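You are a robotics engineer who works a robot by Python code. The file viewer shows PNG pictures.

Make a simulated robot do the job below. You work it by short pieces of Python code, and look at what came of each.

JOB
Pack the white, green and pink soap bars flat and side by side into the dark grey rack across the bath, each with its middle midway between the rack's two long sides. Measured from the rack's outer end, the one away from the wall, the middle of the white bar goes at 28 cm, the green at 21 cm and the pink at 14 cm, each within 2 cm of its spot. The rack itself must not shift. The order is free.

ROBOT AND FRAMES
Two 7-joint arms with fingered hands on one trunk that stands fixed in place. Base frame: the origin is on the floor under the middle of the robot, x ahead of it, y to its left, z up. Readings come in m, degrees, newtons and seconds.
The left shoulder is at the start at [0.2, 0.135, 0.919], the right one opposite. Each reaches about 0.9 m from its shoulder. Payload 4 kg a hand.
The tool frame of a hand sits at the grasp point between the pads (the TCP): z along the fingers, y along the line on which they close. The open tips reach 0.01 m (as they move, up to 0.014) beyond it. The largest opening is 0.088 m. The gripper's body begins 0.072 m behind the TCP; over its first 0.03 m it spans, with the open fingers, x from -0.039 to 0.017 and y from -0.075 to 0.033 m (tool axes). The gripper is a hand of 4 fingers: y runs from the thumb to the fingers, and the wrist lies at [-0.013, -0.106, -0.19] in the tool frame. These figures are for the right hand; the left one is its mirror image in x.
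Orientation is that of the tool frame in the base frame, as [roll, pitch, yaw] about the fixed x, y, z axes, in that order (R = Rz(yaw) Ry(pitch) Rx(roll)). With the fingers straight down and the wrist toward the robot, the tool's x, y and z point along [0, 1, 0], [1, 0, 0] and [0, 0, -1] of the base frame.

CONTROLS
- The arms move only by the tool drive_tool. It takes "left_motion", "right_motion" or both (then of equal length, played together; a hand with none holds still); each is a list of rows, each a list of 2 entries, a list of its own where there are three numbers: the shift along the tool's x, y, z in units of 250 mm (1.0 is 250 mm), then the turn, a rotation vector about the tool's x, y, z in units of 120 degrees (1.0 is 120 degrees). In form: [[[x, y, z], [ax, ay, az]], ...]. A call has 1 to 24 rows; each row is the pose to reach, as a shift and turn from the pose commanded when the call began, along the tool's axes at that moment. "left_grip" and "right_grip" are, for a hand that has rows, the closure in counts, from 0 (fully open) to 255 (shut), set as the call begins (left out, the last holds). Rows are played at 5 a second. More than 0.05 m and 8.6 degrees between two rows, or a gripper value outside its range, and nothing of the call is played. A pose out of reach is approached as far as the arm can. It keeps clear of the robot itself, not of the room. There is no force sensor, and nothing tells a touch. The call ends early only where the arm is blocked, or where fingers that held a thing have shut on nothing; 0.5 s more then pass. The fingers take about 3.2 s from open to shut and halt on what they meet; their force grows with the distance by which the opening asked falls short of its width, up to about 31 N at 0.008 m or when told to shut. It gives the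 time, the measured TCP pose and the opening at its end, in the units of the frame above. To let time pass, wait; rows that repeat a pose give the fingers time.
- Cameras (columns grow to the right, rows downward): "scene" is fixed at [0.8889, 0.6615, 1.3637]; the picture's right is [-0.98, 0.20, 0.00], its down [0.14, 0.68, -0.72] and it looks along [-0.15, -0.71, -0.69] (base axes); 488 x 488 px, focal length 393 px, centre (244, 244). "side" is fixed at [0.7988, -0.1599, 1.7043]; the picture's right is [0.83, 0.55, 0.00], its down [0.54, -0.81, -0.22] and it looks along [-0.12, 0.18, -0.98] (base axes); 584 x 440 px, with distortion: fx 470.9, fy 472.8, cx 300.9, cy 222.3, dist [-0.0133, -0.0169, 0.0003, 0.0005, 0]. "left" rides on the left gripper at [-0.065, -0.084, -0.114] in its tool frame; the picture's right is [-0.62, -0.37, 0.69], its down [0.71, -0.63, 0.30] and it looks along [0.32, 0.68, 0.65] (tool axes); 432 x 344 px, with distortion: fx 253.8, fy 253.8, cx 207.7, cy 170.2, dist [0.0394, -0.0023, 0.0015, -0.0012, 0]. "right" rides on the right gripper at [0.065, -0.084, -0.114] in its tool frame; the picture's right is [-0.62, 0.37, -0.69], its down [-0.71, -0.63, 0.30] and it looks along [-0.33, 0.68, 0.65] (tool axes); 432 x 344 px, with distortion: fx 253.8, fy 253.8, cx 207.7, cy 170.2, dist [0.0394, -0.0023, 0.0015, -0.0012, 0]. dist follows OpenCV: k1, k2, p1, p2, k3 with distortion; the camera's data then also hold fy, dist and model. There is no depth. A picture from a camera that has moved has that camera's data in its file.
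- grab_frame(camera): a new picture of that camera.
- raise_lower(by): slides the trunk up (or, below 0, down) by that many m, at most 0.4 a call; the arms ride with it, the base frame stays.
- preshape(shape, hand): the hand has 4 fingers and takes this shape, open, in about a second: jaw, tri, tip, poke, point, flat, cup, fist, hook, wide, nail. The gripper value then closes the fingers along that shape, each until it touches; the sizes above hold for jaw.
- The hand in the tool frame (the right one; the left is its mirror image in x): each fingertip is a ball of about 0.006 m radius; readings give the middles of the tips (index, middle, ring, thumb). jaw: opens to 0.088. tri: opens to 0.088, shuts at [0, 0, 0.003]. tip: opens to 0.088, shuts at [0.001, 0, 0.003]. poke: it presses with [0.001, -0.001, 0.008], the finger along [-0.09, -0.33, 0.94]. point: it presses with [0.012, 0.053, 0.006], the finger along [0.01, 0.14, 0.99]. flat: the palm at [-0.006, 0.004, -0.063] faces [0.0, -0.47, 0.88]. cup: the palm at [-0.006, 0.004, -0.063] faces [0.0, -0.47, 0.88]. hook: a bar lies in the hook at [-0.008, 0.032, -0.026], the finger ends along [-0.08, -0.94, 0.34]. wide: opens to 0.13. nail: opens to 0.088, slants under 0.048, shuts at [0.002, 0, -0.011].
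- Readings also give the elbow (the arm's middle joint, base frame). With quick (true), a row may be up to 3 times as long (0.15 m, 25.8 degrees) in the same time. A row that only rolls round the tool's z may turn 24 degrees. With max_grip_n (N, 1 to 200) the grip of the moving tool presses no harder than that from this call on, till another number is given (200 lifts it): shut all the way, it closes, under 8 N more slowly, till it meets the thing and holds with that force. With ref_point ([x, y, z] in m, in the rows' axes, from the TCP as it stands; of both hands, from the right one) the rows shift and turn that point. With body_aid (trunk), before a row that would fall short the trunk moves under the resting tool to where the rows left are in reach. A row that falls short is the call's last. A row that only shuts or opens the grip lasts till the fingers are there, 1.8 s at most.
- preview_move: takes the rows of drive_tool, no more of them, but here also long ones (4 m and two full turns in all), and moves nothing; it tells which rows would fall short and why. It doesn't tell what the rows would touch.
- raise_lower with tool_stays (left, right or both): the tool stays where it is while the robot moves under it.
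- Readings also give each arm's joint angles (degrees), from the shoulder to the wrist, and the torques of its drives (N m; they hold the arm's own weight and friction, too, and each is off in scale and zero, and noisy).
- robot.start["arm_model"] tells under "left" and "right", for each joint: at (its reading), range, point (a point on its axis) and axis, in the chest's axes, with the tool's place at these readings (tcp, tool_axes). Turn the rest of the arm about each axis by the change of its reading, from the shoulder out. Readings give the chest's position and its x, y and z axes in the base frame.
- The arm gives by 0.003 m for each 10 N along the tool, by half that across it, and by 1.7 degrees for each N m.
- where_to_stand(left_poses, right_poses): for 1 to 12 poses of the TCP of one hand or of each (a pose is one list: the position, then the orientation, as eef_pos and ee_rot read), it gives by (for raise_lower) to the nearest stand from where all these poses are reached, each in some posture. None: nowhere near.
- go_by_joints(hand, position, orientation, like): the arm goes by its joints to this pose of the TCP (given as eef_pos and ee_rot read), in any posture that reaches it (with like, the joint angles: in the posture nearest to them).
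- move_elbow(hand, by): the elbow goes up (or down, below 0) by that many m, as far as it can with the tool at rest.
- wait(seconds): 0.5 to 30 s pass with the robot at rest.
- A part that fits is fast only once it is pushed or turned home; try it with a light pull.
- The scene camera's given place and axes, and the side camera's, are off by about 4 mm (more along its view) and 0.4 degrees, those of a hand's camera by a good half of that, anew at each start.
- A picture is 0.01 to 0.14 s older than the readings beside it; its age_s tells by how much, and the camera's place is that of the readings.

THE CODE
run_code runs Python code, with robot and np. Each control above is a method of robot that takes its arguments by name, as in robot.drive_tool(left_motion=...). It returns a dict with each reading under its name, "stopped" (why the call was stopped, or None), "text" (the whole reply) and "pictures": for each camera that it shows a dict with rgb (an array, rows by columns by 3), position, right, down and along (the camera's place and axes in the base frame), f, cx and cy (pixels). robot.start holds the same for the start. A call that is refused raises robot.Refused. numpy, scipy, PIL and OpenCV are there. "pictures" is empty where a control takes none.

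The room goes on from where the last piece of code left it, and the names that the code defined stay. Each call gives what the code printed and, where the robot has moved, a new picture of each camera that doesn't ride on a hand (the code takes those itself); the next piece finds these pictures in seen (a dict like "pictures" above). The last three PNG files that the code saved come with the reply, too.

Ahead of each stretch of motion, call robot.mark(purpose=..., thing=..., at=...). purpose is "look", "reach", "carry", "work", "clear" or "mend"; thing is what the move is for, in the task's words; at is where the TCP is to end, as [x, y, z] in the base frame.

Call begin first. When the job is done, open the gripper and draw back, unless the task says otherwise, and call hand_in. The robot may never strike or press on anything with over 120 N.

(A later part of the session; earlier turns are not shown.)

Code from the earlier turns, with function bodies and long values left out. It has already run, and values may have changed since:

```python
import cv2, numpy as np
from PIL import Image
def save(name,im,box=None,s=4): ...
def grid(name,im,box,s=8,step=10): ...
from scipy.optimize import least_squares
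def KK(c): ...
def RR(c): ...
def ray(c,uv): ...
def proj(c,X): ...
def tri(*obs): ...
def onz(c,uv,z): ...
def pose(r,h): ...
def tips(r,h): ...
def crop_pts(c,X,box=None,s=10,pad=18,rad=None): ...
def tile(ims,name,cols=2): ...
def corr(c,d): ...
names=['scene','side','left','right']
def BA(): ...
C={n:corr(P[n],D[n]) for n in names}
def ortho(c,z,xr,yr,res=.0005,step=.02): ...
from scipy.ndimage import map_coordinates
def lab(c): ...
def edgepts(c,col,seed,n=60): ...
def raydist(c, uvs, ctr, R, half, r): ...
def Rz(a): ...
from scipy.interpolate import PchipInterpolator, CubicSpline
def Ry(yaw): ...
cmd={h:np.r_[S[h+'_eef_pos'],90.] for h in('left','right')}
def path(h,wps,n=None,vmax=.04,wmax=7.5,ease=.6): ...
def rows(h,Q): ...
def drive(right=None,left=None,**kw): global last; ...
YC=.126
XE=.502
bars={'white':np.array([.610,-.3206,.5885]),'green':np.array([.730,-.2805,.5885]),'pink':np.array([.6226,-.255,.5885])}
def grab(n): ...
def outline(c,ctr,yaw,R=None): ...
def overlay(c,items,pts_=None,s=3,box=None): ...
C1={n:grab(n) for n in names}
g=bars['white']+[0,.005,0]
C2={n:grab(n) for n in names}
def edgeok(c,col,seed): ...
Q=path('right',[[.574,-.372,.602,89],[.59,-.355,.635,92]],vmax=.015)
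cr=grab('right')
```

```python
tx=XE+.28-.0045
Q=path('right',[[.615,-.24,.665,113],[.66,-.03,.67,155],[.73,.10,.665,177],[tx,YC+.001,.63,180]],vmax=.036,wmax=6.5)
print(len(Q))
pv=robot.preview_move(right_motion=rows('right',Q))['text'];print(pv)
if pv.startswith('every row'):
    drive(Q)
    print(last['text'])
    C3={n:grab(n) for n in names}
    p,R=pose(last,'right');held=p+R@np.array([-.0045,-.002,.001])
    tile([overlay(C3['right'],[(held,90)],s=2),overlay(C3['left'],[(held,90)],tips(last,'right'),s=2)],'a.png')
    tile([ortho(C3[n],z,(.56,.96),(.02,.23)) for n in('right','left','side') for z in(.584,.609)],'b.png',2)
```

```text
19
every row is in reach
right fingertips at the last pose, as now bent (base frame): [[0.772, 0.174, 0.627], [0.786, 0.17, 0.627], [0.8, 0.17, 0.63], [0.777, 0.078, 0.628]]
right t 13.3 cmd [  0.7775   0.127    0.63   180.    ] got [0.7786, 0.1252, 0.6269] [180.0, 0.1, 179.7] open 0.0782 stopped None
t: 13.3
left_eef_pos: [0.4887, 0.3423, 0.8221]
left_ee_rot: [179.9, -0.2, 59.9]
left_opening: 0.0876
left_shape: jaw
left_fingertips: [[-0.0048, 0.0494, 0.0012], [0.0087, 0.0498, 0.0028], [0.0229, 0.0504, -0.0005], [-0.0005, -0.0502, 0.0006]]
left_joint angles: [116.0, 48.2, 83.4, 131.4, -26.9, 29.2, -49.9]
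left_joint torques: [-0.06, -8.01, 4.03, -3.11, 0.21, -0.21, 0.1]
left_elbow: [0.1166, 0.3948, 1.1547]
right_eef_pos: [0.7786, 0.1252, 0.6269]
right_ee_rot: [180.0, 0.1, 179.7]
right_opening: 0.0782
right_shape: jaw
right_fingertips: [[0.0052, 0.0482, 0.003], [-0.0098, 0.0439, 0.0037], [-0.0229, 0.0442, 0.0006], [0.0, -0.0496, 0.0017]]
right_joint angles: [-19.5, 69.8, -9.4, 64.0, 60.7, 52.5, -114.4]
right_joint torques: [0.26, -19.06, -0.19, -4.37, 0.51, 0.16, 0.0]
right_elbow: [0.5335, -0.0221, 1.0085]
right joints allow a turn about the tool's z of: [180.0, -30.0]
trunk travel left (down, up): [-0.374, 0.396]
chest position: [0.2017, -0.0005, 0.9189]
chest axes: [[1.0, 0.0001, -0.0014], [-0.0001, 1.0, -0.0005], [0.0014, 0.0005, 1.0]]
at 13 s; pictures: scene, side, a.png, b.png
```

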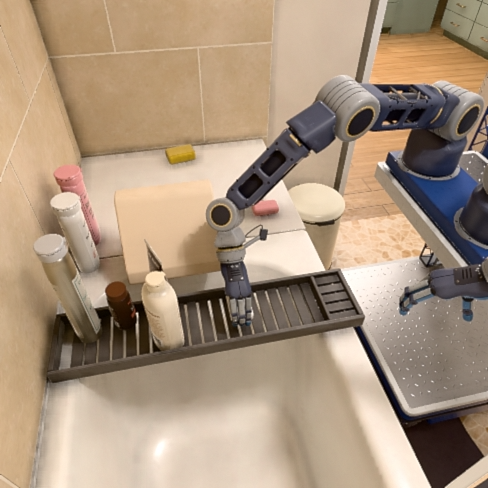

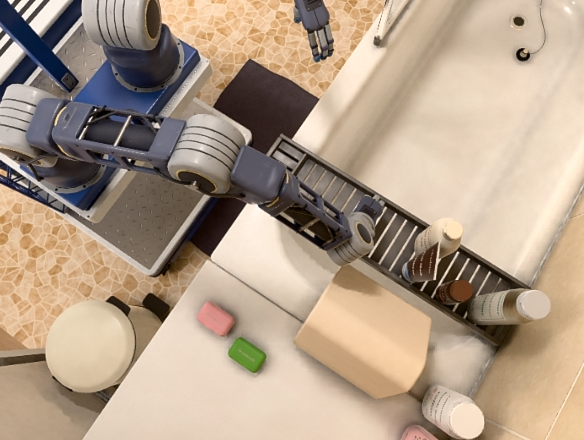

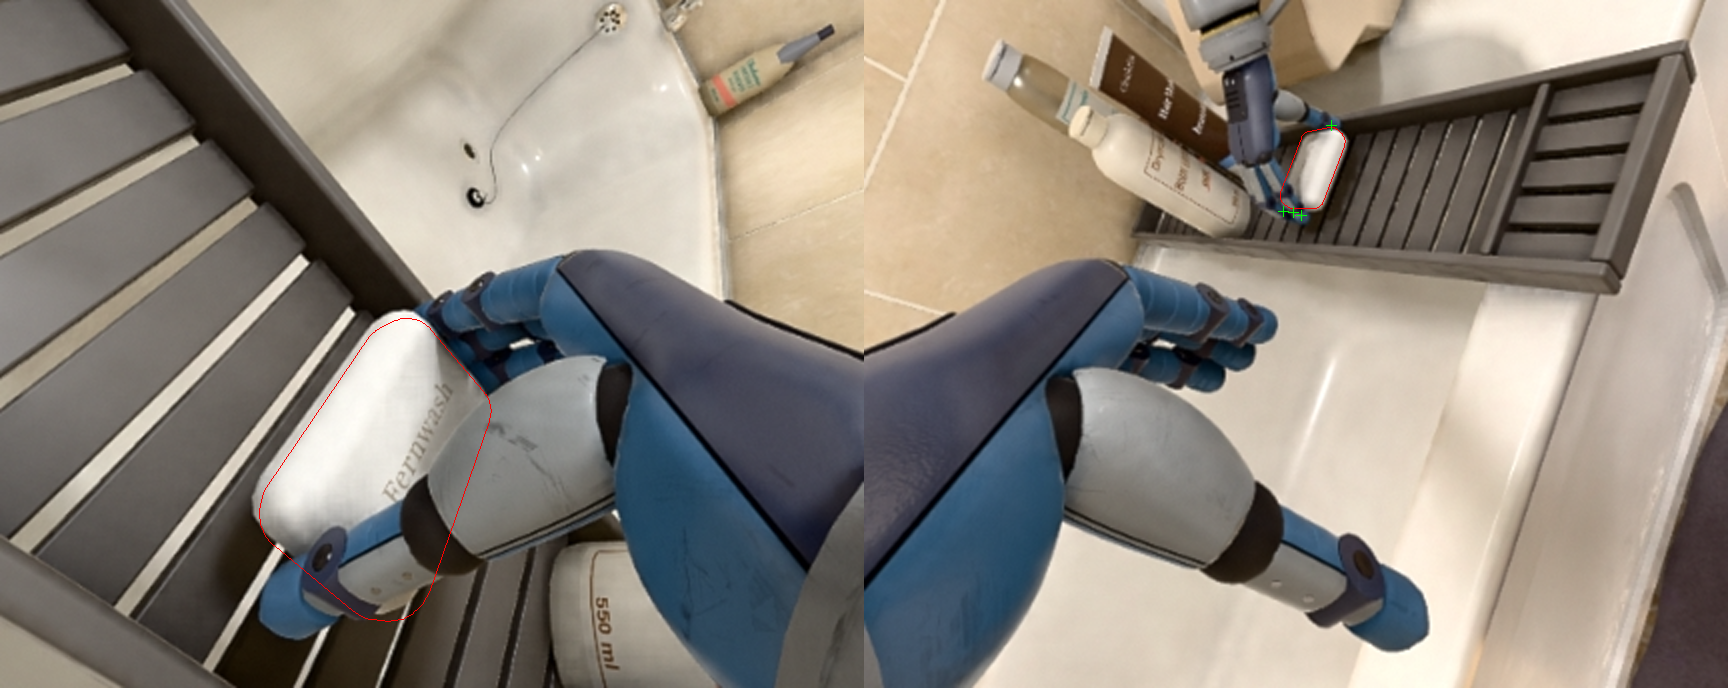

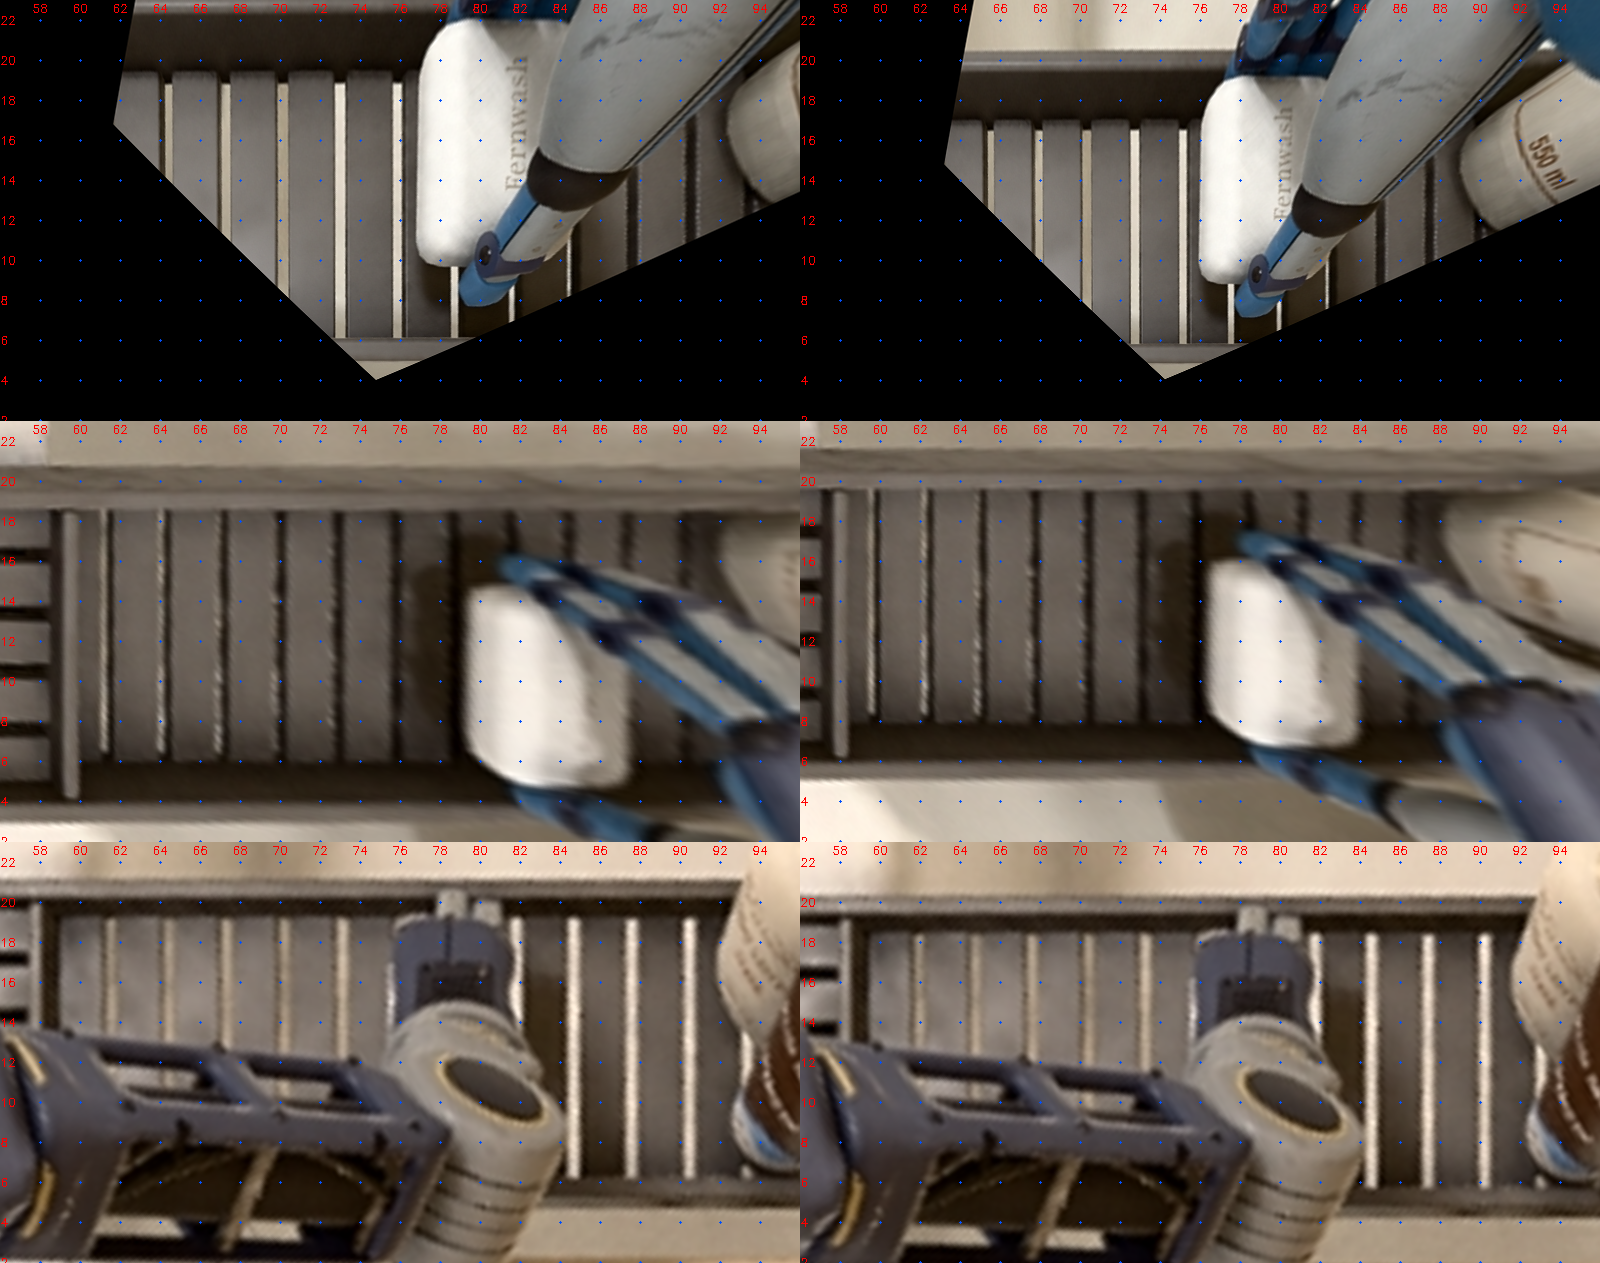

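```python
r=robot.grab_frame(camera='right');print(r.get('right_eef_pos'),r.get('t'))
now=np.array(r.get('right_eef_pos',last['right_eef_pos']));off=now-cmd['right'][:3];print(off)
tgt=np.array([XE+.28-.004,YC+.0015,.598])-off
Q=path('right',[[*tgt,180]],vmax=.013)
drive(Q)
print(last['right_joint torques'])
if last['stopped'] is None and last['right_eef_pos'][2]<.6015:
    robot.mark(purpose='clear',thing='white soap bar',at=[tgt[0],tgt[1],.66])
    drive(np.array([cmd['right']]),right_grip=0)
    print(last['right_fingertips'])
C4={n:grab(n) for n in('left','right')}
spot={k:np.array([XE+d,YC,.5978]) for k,d in(('white',.28),('green',.21),('pink',.14))}
tile([overlay(C4[n],[(spot['white'],90)],s=2) for n in C4],'a.png')
```

```text
None None
[ 0.0011 -0.0018 -0.0031]
right t 14.8 cmd [  0.7769   0.1293   0.6011 180.    ] got [0.7772, 0.127, 0.6005] [-179.9, 0.1, 179.8] open 0.0779 stopped None
[0.23, -18.93, -0.48, -4.56, 0.44, 0.18, 0.01]
right t 16.1 cmd [  0.7769   0.1293   0.6011 180.    ] got [0.7759, 0.128, 0.6017] [-179.9, 0.1, 179.8] open 0.0881 stopped None
[[0.0051, 0.0516, 0.0016], [-0.0089, 0.0489, 0.0039], [-0.023, 0.0486, 0.0014], [-0.001, -0.0538, -0.0009]]
at 16 s; pictures: scene, side, a.png
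```

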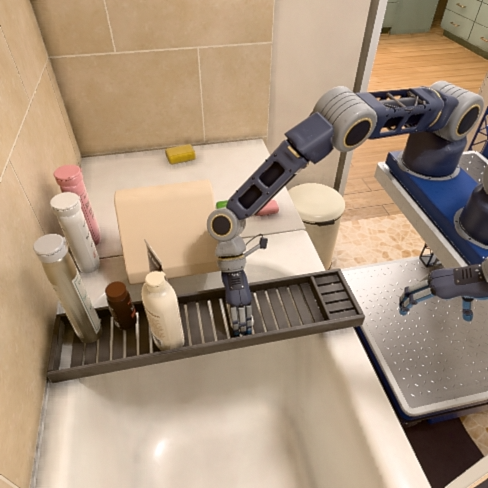

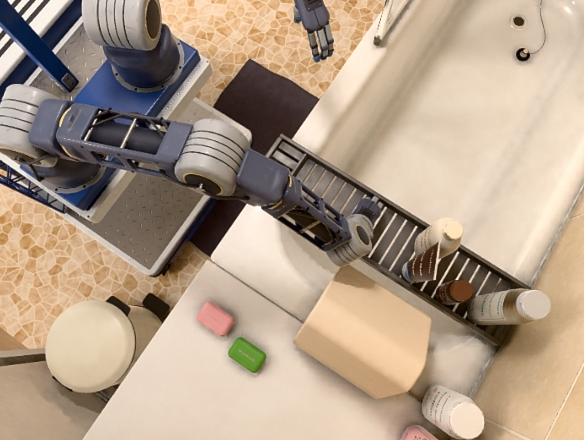

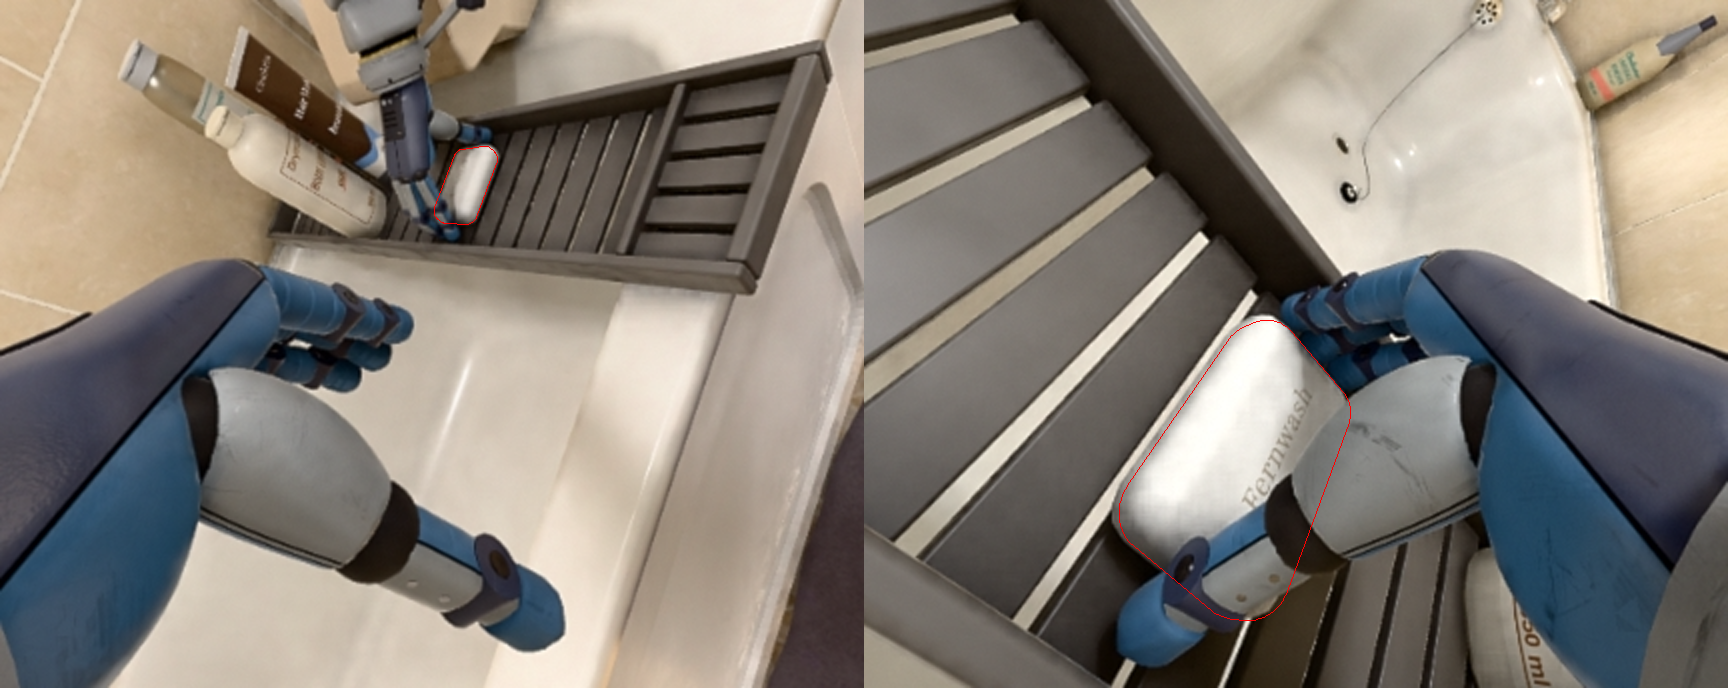

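```python
bars['green']=np.array([.730,-.280,.5885]);bars['pink']=np.array([.6226,-.2543,.5885])
g=bars['green']+[0,.005,0]
robot.mark(purpose='reach',thing='green soap bar',at=[g[0],g[1],.589])
c0=cmd['right']
Q=path('right',[[c0[0],c0[1],.635,180],[.72,.09,.67,172],[.665,-.04,.675,145],[.68,-.19,.67,105],[.722,-.268,.648,91],[g[0],g[1],.622,90]],vmax=.04,wmax=7)
print(len(Q),Q[:4])
pv=robot.preview_move(right_motion=rows('right',Q))['text'];print(pv)
def hovercheck(keys):
    cr=grab('right')
    Image.fromarray(overlay(cr,[(bars[k],0) for k in keys],np.r_[tips(last,'right'),tips(last,'right')-[0,0,.033]],s=2)).save('a.png')
    cs=grab('side')
    tile([ortho(cr,.602,(.54,.82),(-.36,-.18),.00035,.01),ortho(cs,.598,(.48,.88),(.02,.23))],'b.png')
if pv.startswith('every row'):
    drive(Q);hovercheck(['green','pink'])
```

```text
18 [[  0.7769   0.1293   0.6169 180.    ]
 [  0.7705   0.1258   0.6458 179.3   ]
 [  0.7407   0.1075   0.6635 175.5641]
 [  0.7129   0.081    0.6709 170.1888]]
every row is in reach
right fingertips at the last pose, as now bent (base frame): [[0.781, -0.271, 0.621], [0.778, -0.285, 0.618], [0.778, -0.299, 0.621], [0.675, -0.277, 0.622]]
right t 20.3 cmd [ 0.73  -0.275  0.622 90.   ] got [0.7289, -0.2764, 0.6237] [-179.9, -0.2, 90.1] open 0.0877 stopped None
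at 20 s; pictures: scene, side, a.png, b.png
```

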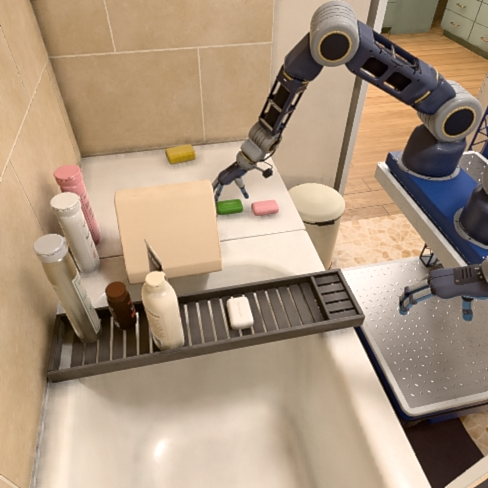

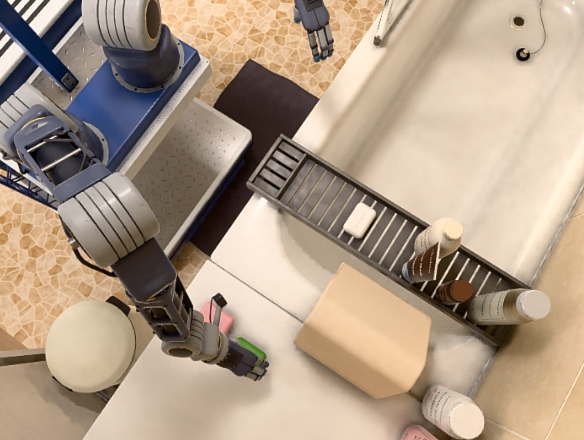

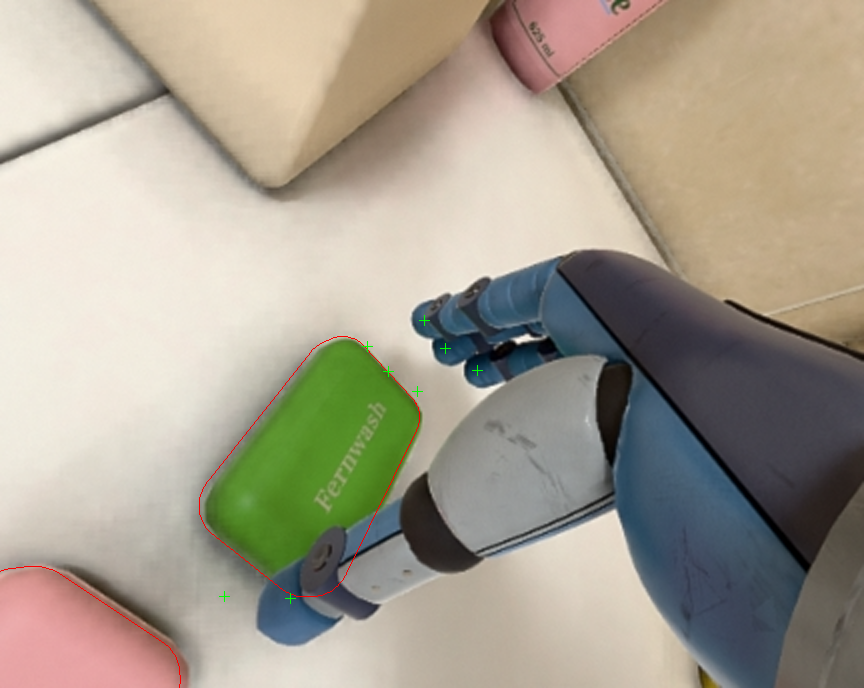

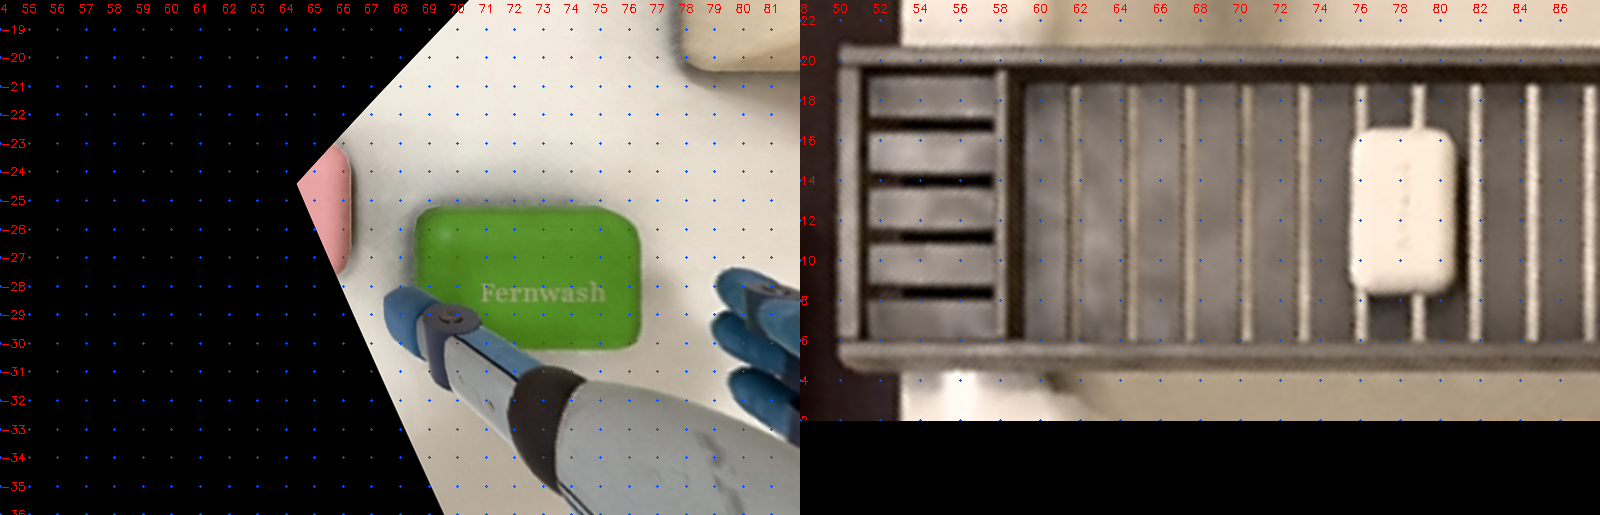

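```python
Q=path('right',[[.732,-.2755,.588,90]],vmax=.016)
drive(Q)
drive(np.array([cmd['right']]),right_grip=255,max_grip_n=12)
print(last['right_fingertips']);zg=last['right_eef_pos'][2]
cg=grab('right')
Image.fromarray(overlay(cg,[(bars['green'],0)],tips(last,'right'),s=2)).save('a.png')
```

```text
right t 21.8 cmd [ 0.732  -0.2755  0.588  90.    ] got [0.731, -0.276, 0.5897] [179.9, -0.2, 90.1] open 0.0882 stopped None
right t 23.3 cmd [ 0.732  -0.2755  0.588  90.    ] got [0.73, -0.2772, 0.5903] [179.9, -0.2, 90.0] open 0.0775 stopped None
[[0.0045, 0.0484, 0.0034], [-0.0094, 0.0431, 0.0035], [-0.0229, 0.0431, 0.0001], [0.0004, -0.0486, 0.0017]]
at 23 s; pictures: scene, side, a.png
```

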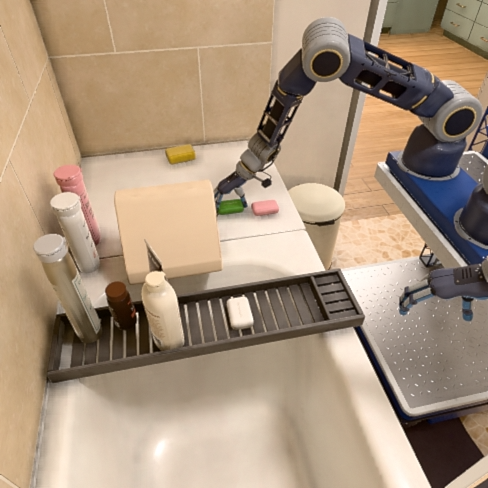

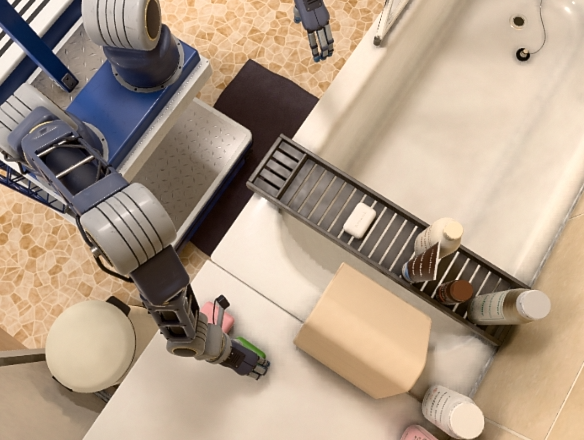

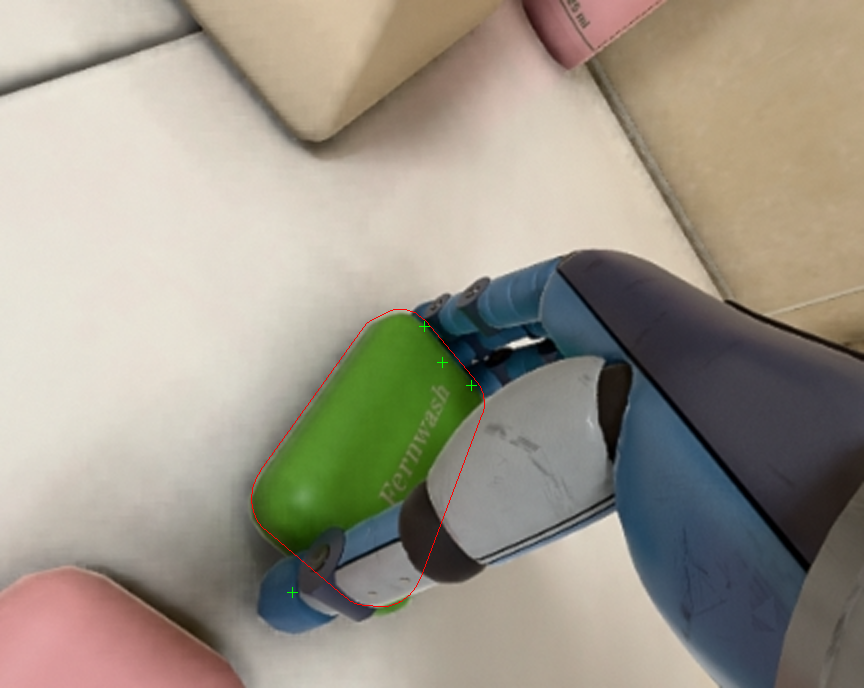

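```python
def path2(wps,vmax=.04,wmax=7.2):
    W=np.array([cmd['right']]+[np.array(w,float) for w in wps]);d=np.diff(W,axis=0)
    s=np.r_[0,np.cumsum(np.sqrt(np.linalg.norm(d[:,:3],axis=1)))]
    Q=PchipInterpolator(s,W)(np.linspace(0,s[-1],800));d=np.diff(Q,axis=0);dl=np.linalg.norm(d[:,:3],axis=1)
    l=np.cumsum(dl);v=np.minimum(vmax,np.minimum(.009+.42*l,.006+.42*(l[-1]-l)))
    a=np.r_[0,np.cumsum(np.maximum(dl/v,np.abs(d[:,3])/wmax))];n=min(24,int(np.ceil(a[-1])));print('rows wanted',a[-1])
    u=np.arange(1,n+1)/n*a[-1]
    return np.stack([np.interp(u,a,Q[:,i]) for i in range(4)],1)
tx=XE+.21-.0048;ty=YC+.003;c0=cmd['right']
robot.mark(purpose='carry',thing='green soap bar',at=[tx,ty,.6005])
Q=path2([[c0[0],c0[1],.615,90],[.695,-.205,.658,103],[.672,-.07,.668,138],[.692,.07,.662,171],[tx,ty,.626,180],[tx,ty,.6005,180]])
print(Q)
pv=robot.preview_move(right_motion=rows('right',Q))['text'];print(pv)
if pv.startswith('every row'):
    drive(Q)
    C4={n:grab(n) for n in('left','right')}
    tile([overlay(C4[n],[(spot['white'],90),(spot['green'],90)],s=2) for n in C4],'a.png')
```

```text
rows wanted 19.174630371466854
[[  0.732   -0.2755   0.5987  90.    ]
 [  0.732   -0.2755   0.6147  90.    ]
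 [  0.7239  -0.2629   0.6324  92.1698]
 [  0.7083  -0.2358   0.6482  97.0319]
 [  0.6943  -0.2025   0.6584 103.5242]
 [  0.6866  -0.1736   0.6622 110.4271]
 [  0.6808  -0.1476   0.6647 117.33  ]
 [  0.6764  -0.1222   0.6664 124.2328]
 [  0.6733  -0.0967   0.6676 131.1357]
 [  0.672   -0.0698   0.668  138.0386]
 [  0.6733  -0.0422   0.6678 144.9414]
 [  0.6765  -0.0146   0.6671 151.8443]
 [  0.681    0.0136   0.666  158.7472]
 [  0.6866   0.0434   0.6643 165.65  ]
 [  0.6938   0.0782   0.6606 172.3836]
 [  0.7015   0.109    0.6477 177.1435]
 [  0.7064   0.1263   0.633  179.6304]
 [  0.7072   0.129    0.618  180.    ]
 [  0.7072   0.129    0.6075 180.    ]
 [  0.7072   0.129    0.6005 180.    ]]
every row is in reach
right fingertips at the last pose, as now bent (base frame): [[0.702, 0.176, 0.598], [0.716, 0.171, 0.598], [0.73, 0.171, 0.601], [0.706, 0.08, 0.599]]
right t 27.7 cmd [  0.7072   0.129    0.6005 180.    ] got [0.7073, 0.1278, 0.6025] [-179.9, 0.1, -179.9] open 0.077 stopped None
at 28 s; pictures: scene, side, a.png
```

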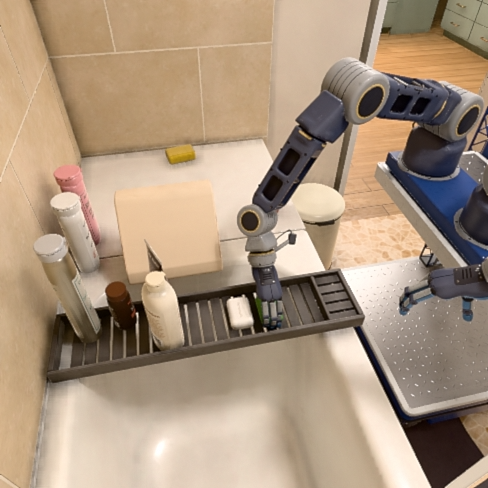

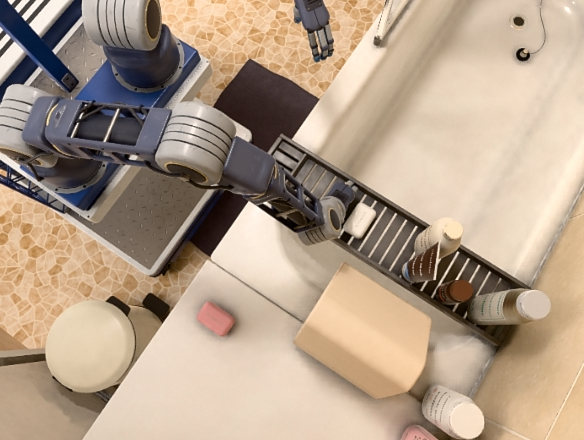

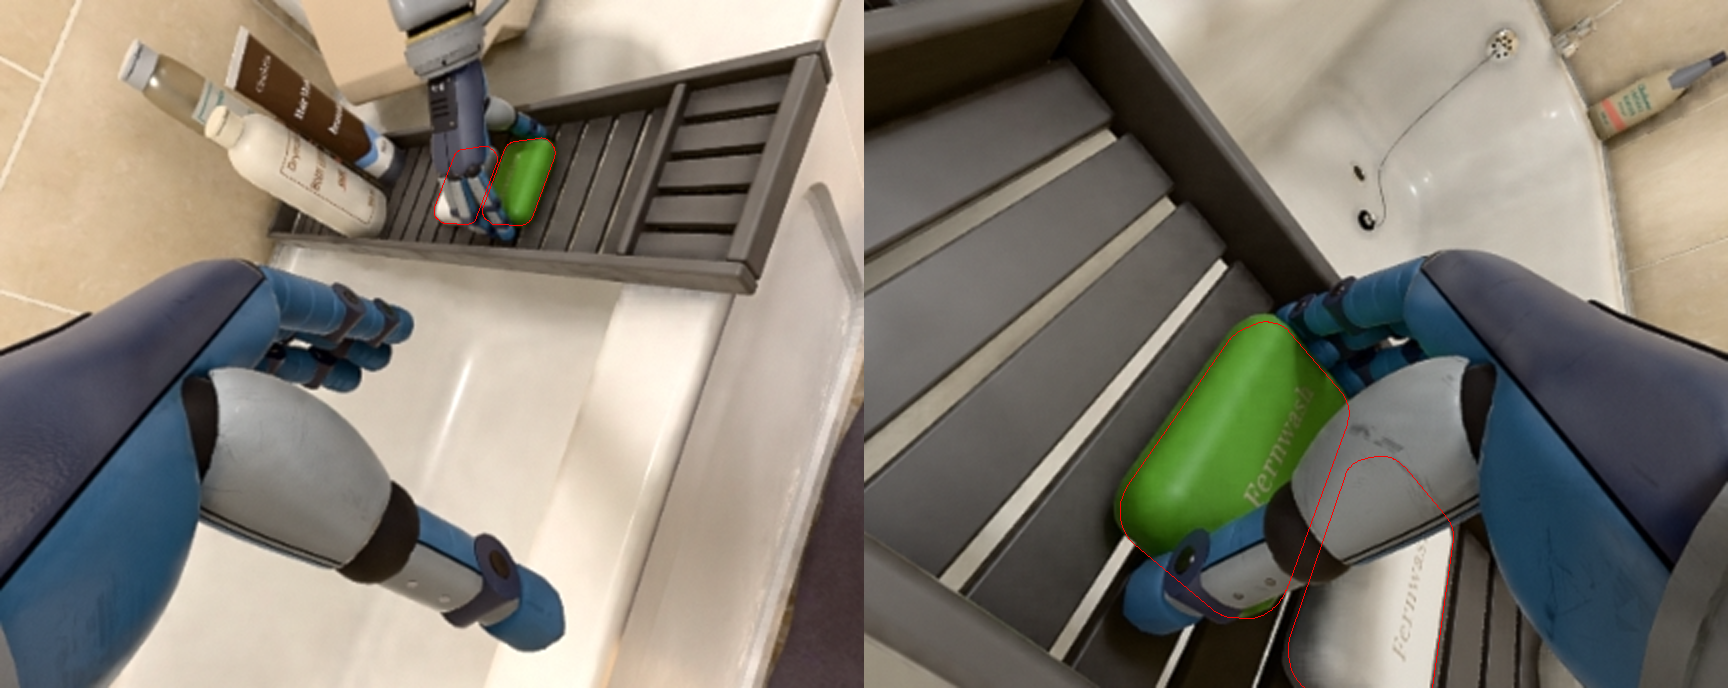

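```python
c0=cmd['right']
robot.mark(purpose='clear',thing='green soap bar',at=[c0[0],c0[1],.635])
drive(np.array([cmd['right']]),right_grip=0)
g=bars['pink']+[.0012,.0045,0]
if last['right_opening']>.085:
    robot.mark(purpose='reach',thing='pink soap bar',at=[g[0],g[1],.589])
    Q=path2([[c0[0],c0[1],.632,180],[.688,.07,.662,170],[.655,-.06,.668,135],[.63,-.2,.657,99],[g[0],g[1],.622,90]])
    pv=robot.preview_move(right_motion=rows('right',Q))['text'];print(pv)
    if pv.startswith('every row'):
        drive(Q);hovercheck(['pink'])
```

```text
right t 29.3 cmd [  0.7072   0.129    0.6005 180.    ] got [0.7073, 0.1276, 0.603] [-179.9, 0.1, -179.9] open 0.0827 stopped None
at 29 s; pictures: scene, side
```

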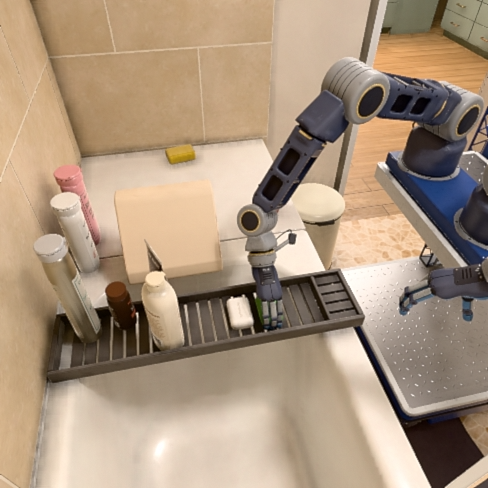

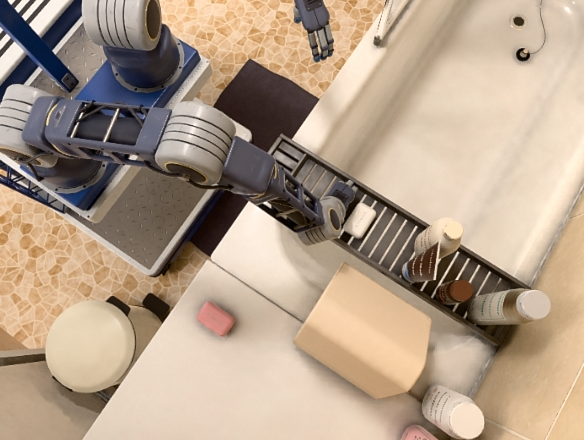

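```python
print(last['right_fingertips'])
r=robot.grab_frame(camera='right');print(r['text'])
C5={n:grab(n) for n in('left','right')}
tile([overlay(c['right'],[],s=4,box=(110,120,310,340)) for c in(C4,C5)]+[overlay(c['left'],[],s=8,box=(200,30,300,140)) for c in(C4,C5)],'a.png')
```

```text
[[0.0054, 0.0504, 0.0017], [-0.0098, 0.048, 0.0035], [-0.0241, 0.049, 0.0018], [0.0, -0.0547, 0.0003]]
taken
at 29 s; pictures: a.png
```

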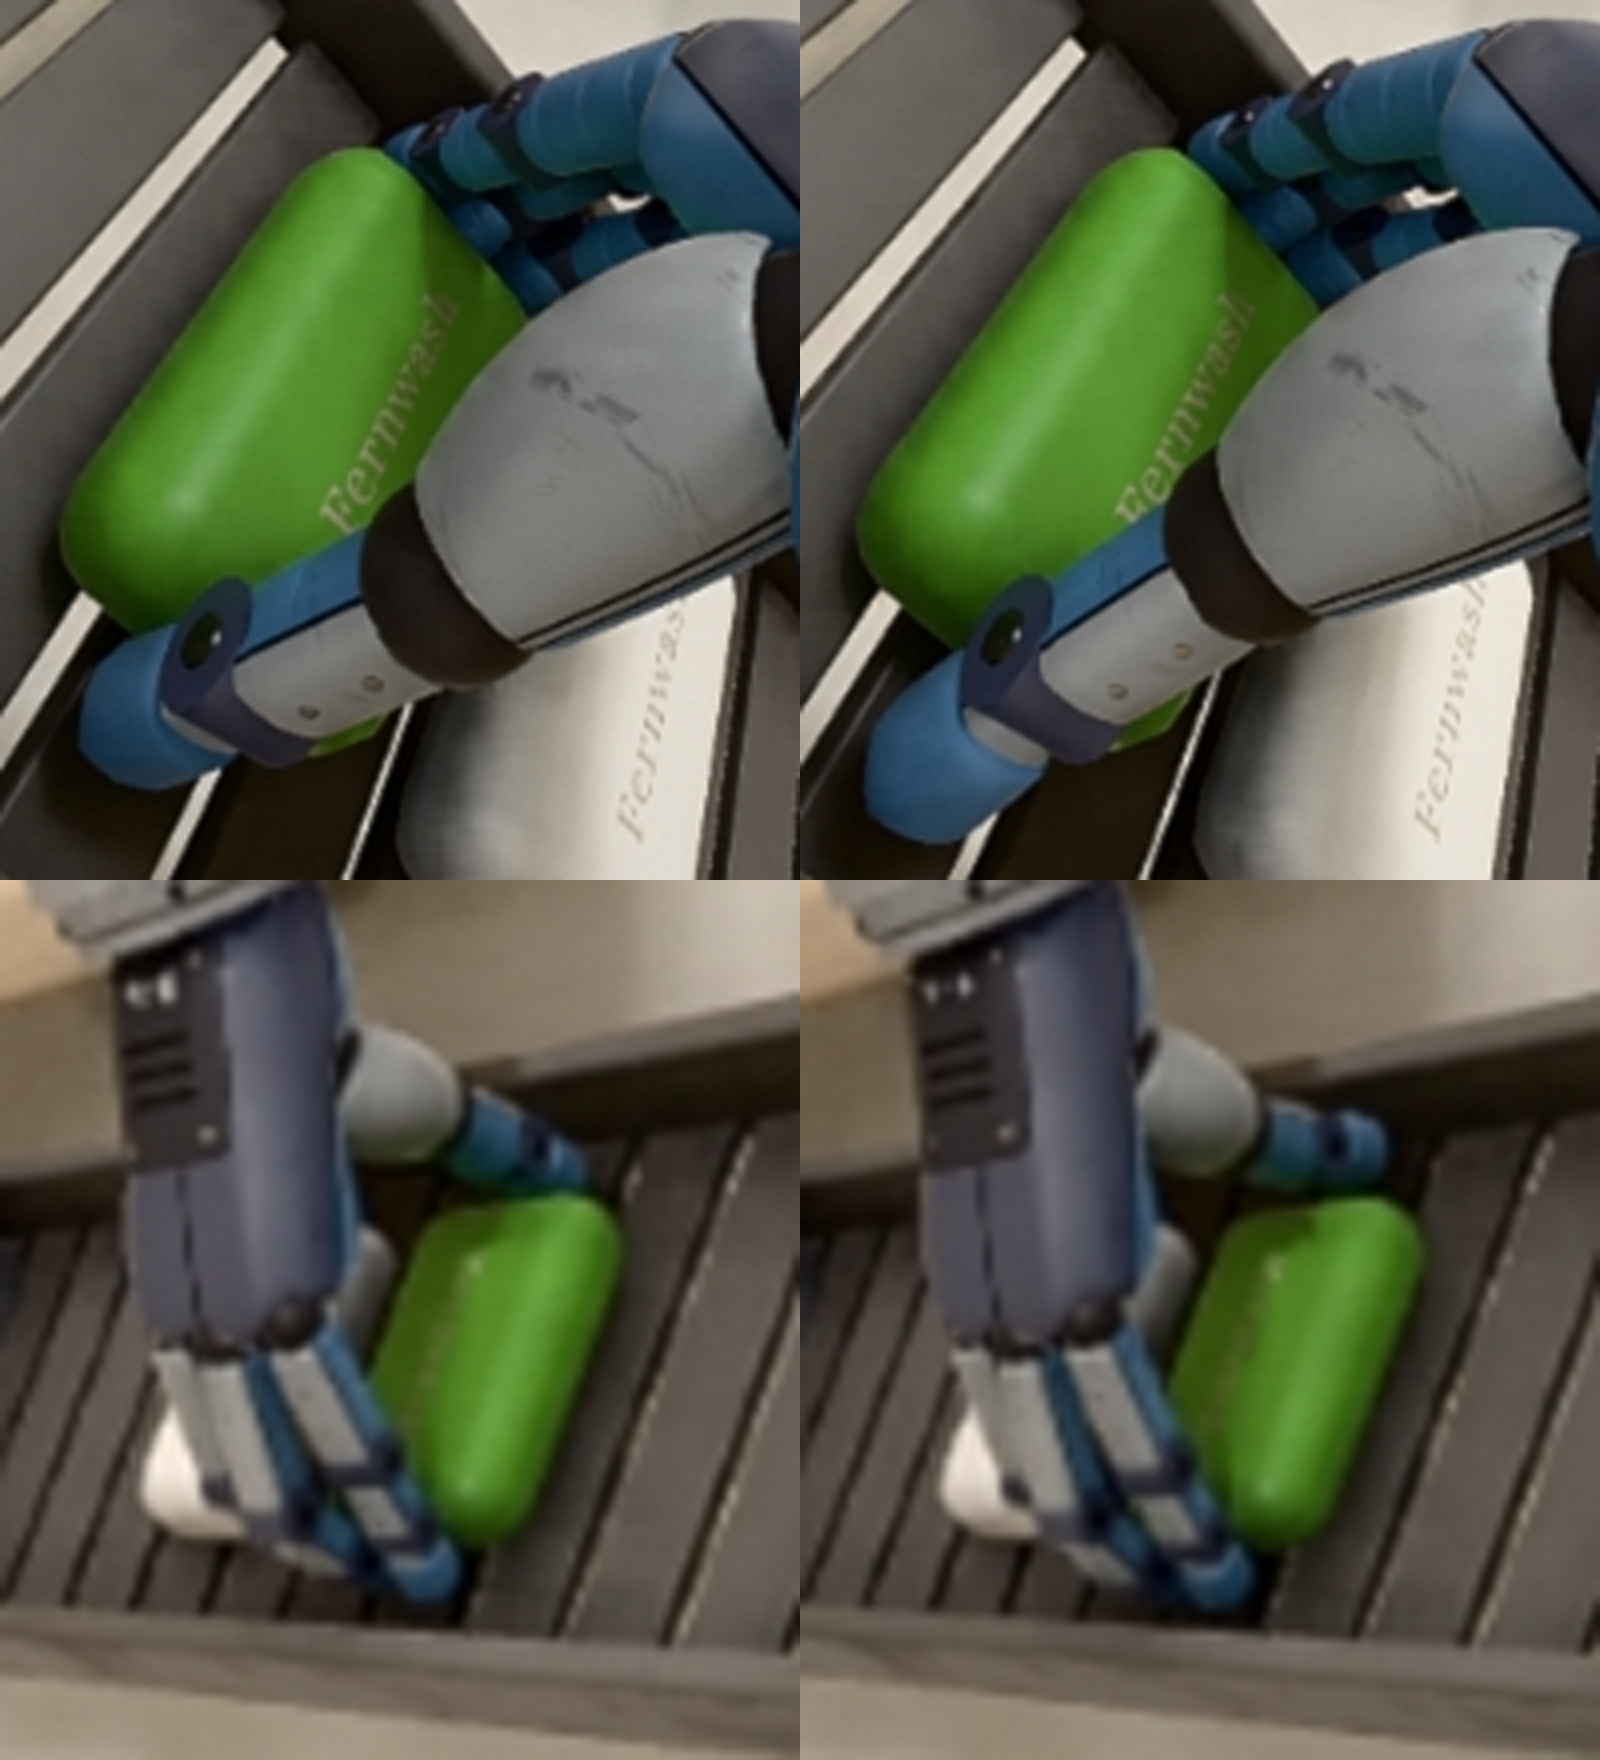

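```python
robot.mark(purpose='reach',thing='pink soap bar',at=[g[0],g[1],.589])
Q=path2([[c0[0],c0[1],.632,180],[.688,.07,.662,170],[.655,-.06,.668,135],[.63,-.2,.657,99],[g[0],g[1],.622,90]])
pv=robot.preview_move(right_motion=rows('right',Q))['text'];print(pv)
if pv.startswith('every row'):
    drive(Q);hovercheck(['pink'])
```

```text
rows wanted 18.184253694005953
every row is in reach
right fingertips at the last pose, as now bent (base frame): [[0.673, -0.245, 0.62], [0.671, -0.259, 0.619], [0.671, -0.274, 0.621], [0.569, -0.25, 0.622]]
right t 33.4 cmd [ 0.6238 -0.2498  0.622  90.    ] got [0.623, -0.2495, 0.6215] [179.8, -0.1, 90.2] open 0.0855 stopped None
at 33 s; pictures: scene, side, a.png, b.png
```

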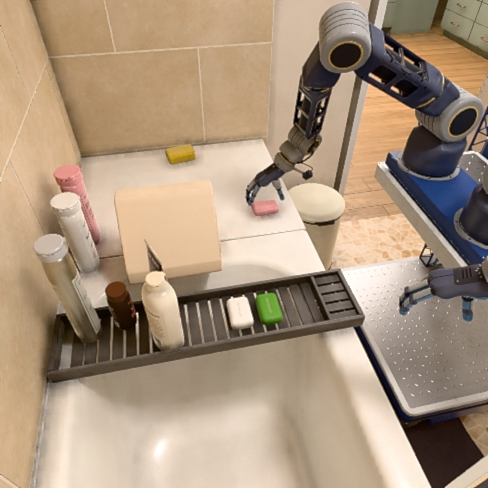

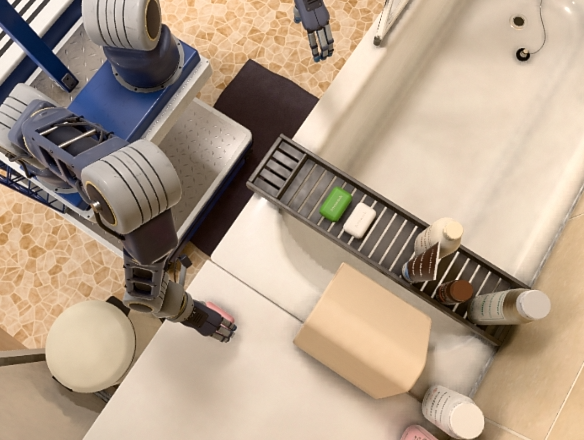

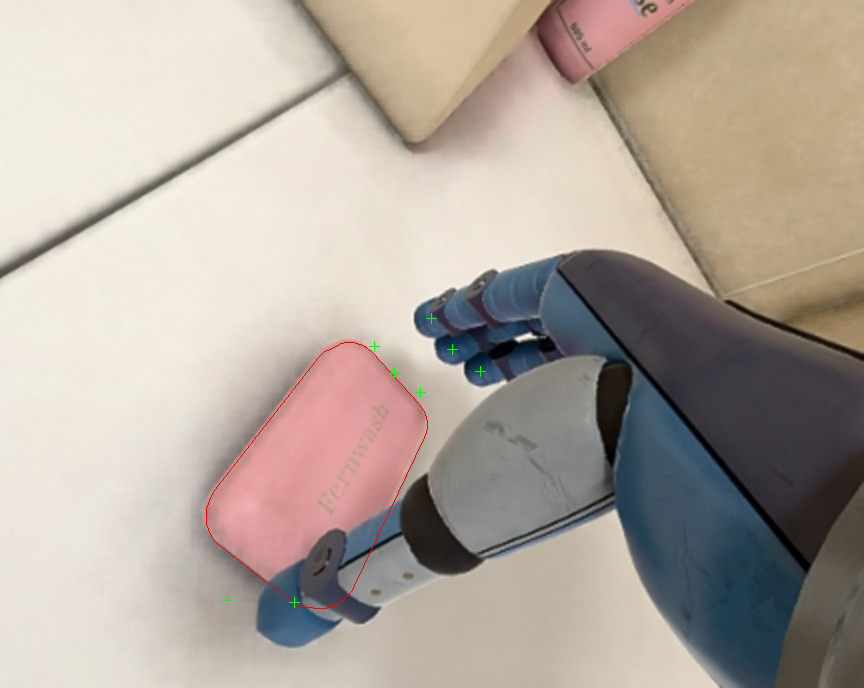

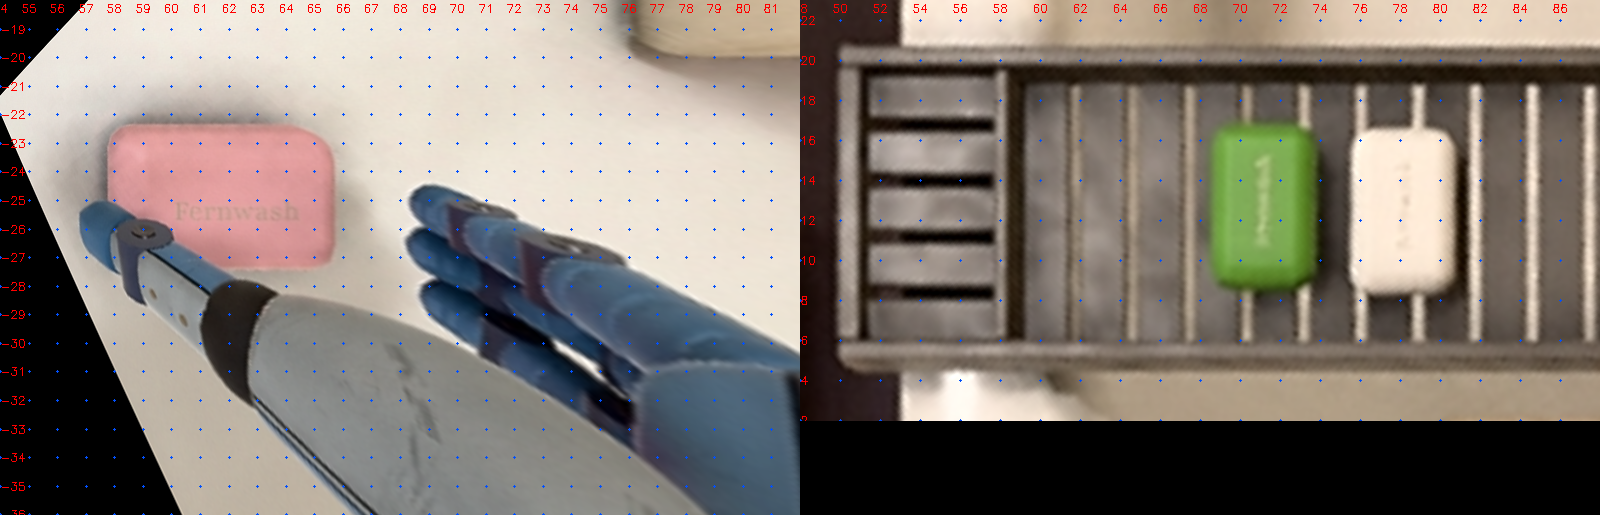

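```python
Q=path('right',[[.6245,-.2498,.5893,90]],vmax=.016)
drive(Q)
drive(np.array([cmd['right']]),right_grip=255,max_grip_n=12)
print(last['right_fingertips']);zg=last['right_eef_pos'][2]
cg=grab('right')
Image.fromarray(overlay(cg,[(bars['pink'],0)],tips(last,'right'),s=2)).save('b.png')
if .074<last['right_opening']<.082 and zg<.592 and last['stopped'] is None:
    tx=XE+.14-.0048;ty=YC+.0025;c0=cmd['right'];tz=zg+.0103
    robot.mark(purpose='carry',thing='pink soap bar',at=[tx,ty,tz])
    Q=path2([[c0[0],c0[1],.615,90],[.627,-.19,.656,102],[.631,-.06,.668,137],[.635,.07,.662,171],[tx,ty,.626,180],[tx,ty,tz,180]])
    pv=robot.preview_move(right_motion=rows('right',Q))['text'];print(pv)
    if pv.startswith('every row'):
        drive(Q)
        C4={n:grab(n) for n in('left','right')}
        tile([overlay(C4[n],[(s,90) for s in spot.values()],s=2) for n in C4],'a.png')
```

```text
right t 34.9 cmd [ 0.6245 -0.2498  0.5893 90.    ] got [0.6227, -0.2503, 0.5881] [179.8, -0.1, 90.2] open 0.0795 stopped None
right t 36.4 cmd [ 0.6245 -0.2498  0.5893 90.    ] got [0.6227, -0.2507, 0.5892] [179.7, -0.1, 90.2] open 0.0776 stopped None
[[0.0055, 0.0493, 0.002], [-0.0091, 0.0452, 0.0038], [-0.023, 0.0454, -0.0003], [0.0004, -0.0466, 0.0019]]
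rows wanted 18.842642801626663
every row is in reach
right fingertips at the last pose, as now bent (base frame): [[0.632, 0.177, 0.598], [0.646, 0.173, 0.597], [0.66, 0.173, 0.6], [0.636, 0.082, 0.598]]
right t 40.5 cmd [  0.6372   0.1285   0.5995 180.    ] got [0.6334, 0.1272, 0.6003] [-179.9, 0.1, 180.0] open 0.0767 stopped None
at 40 s; pictures: scene, side, b.png, a.png
```

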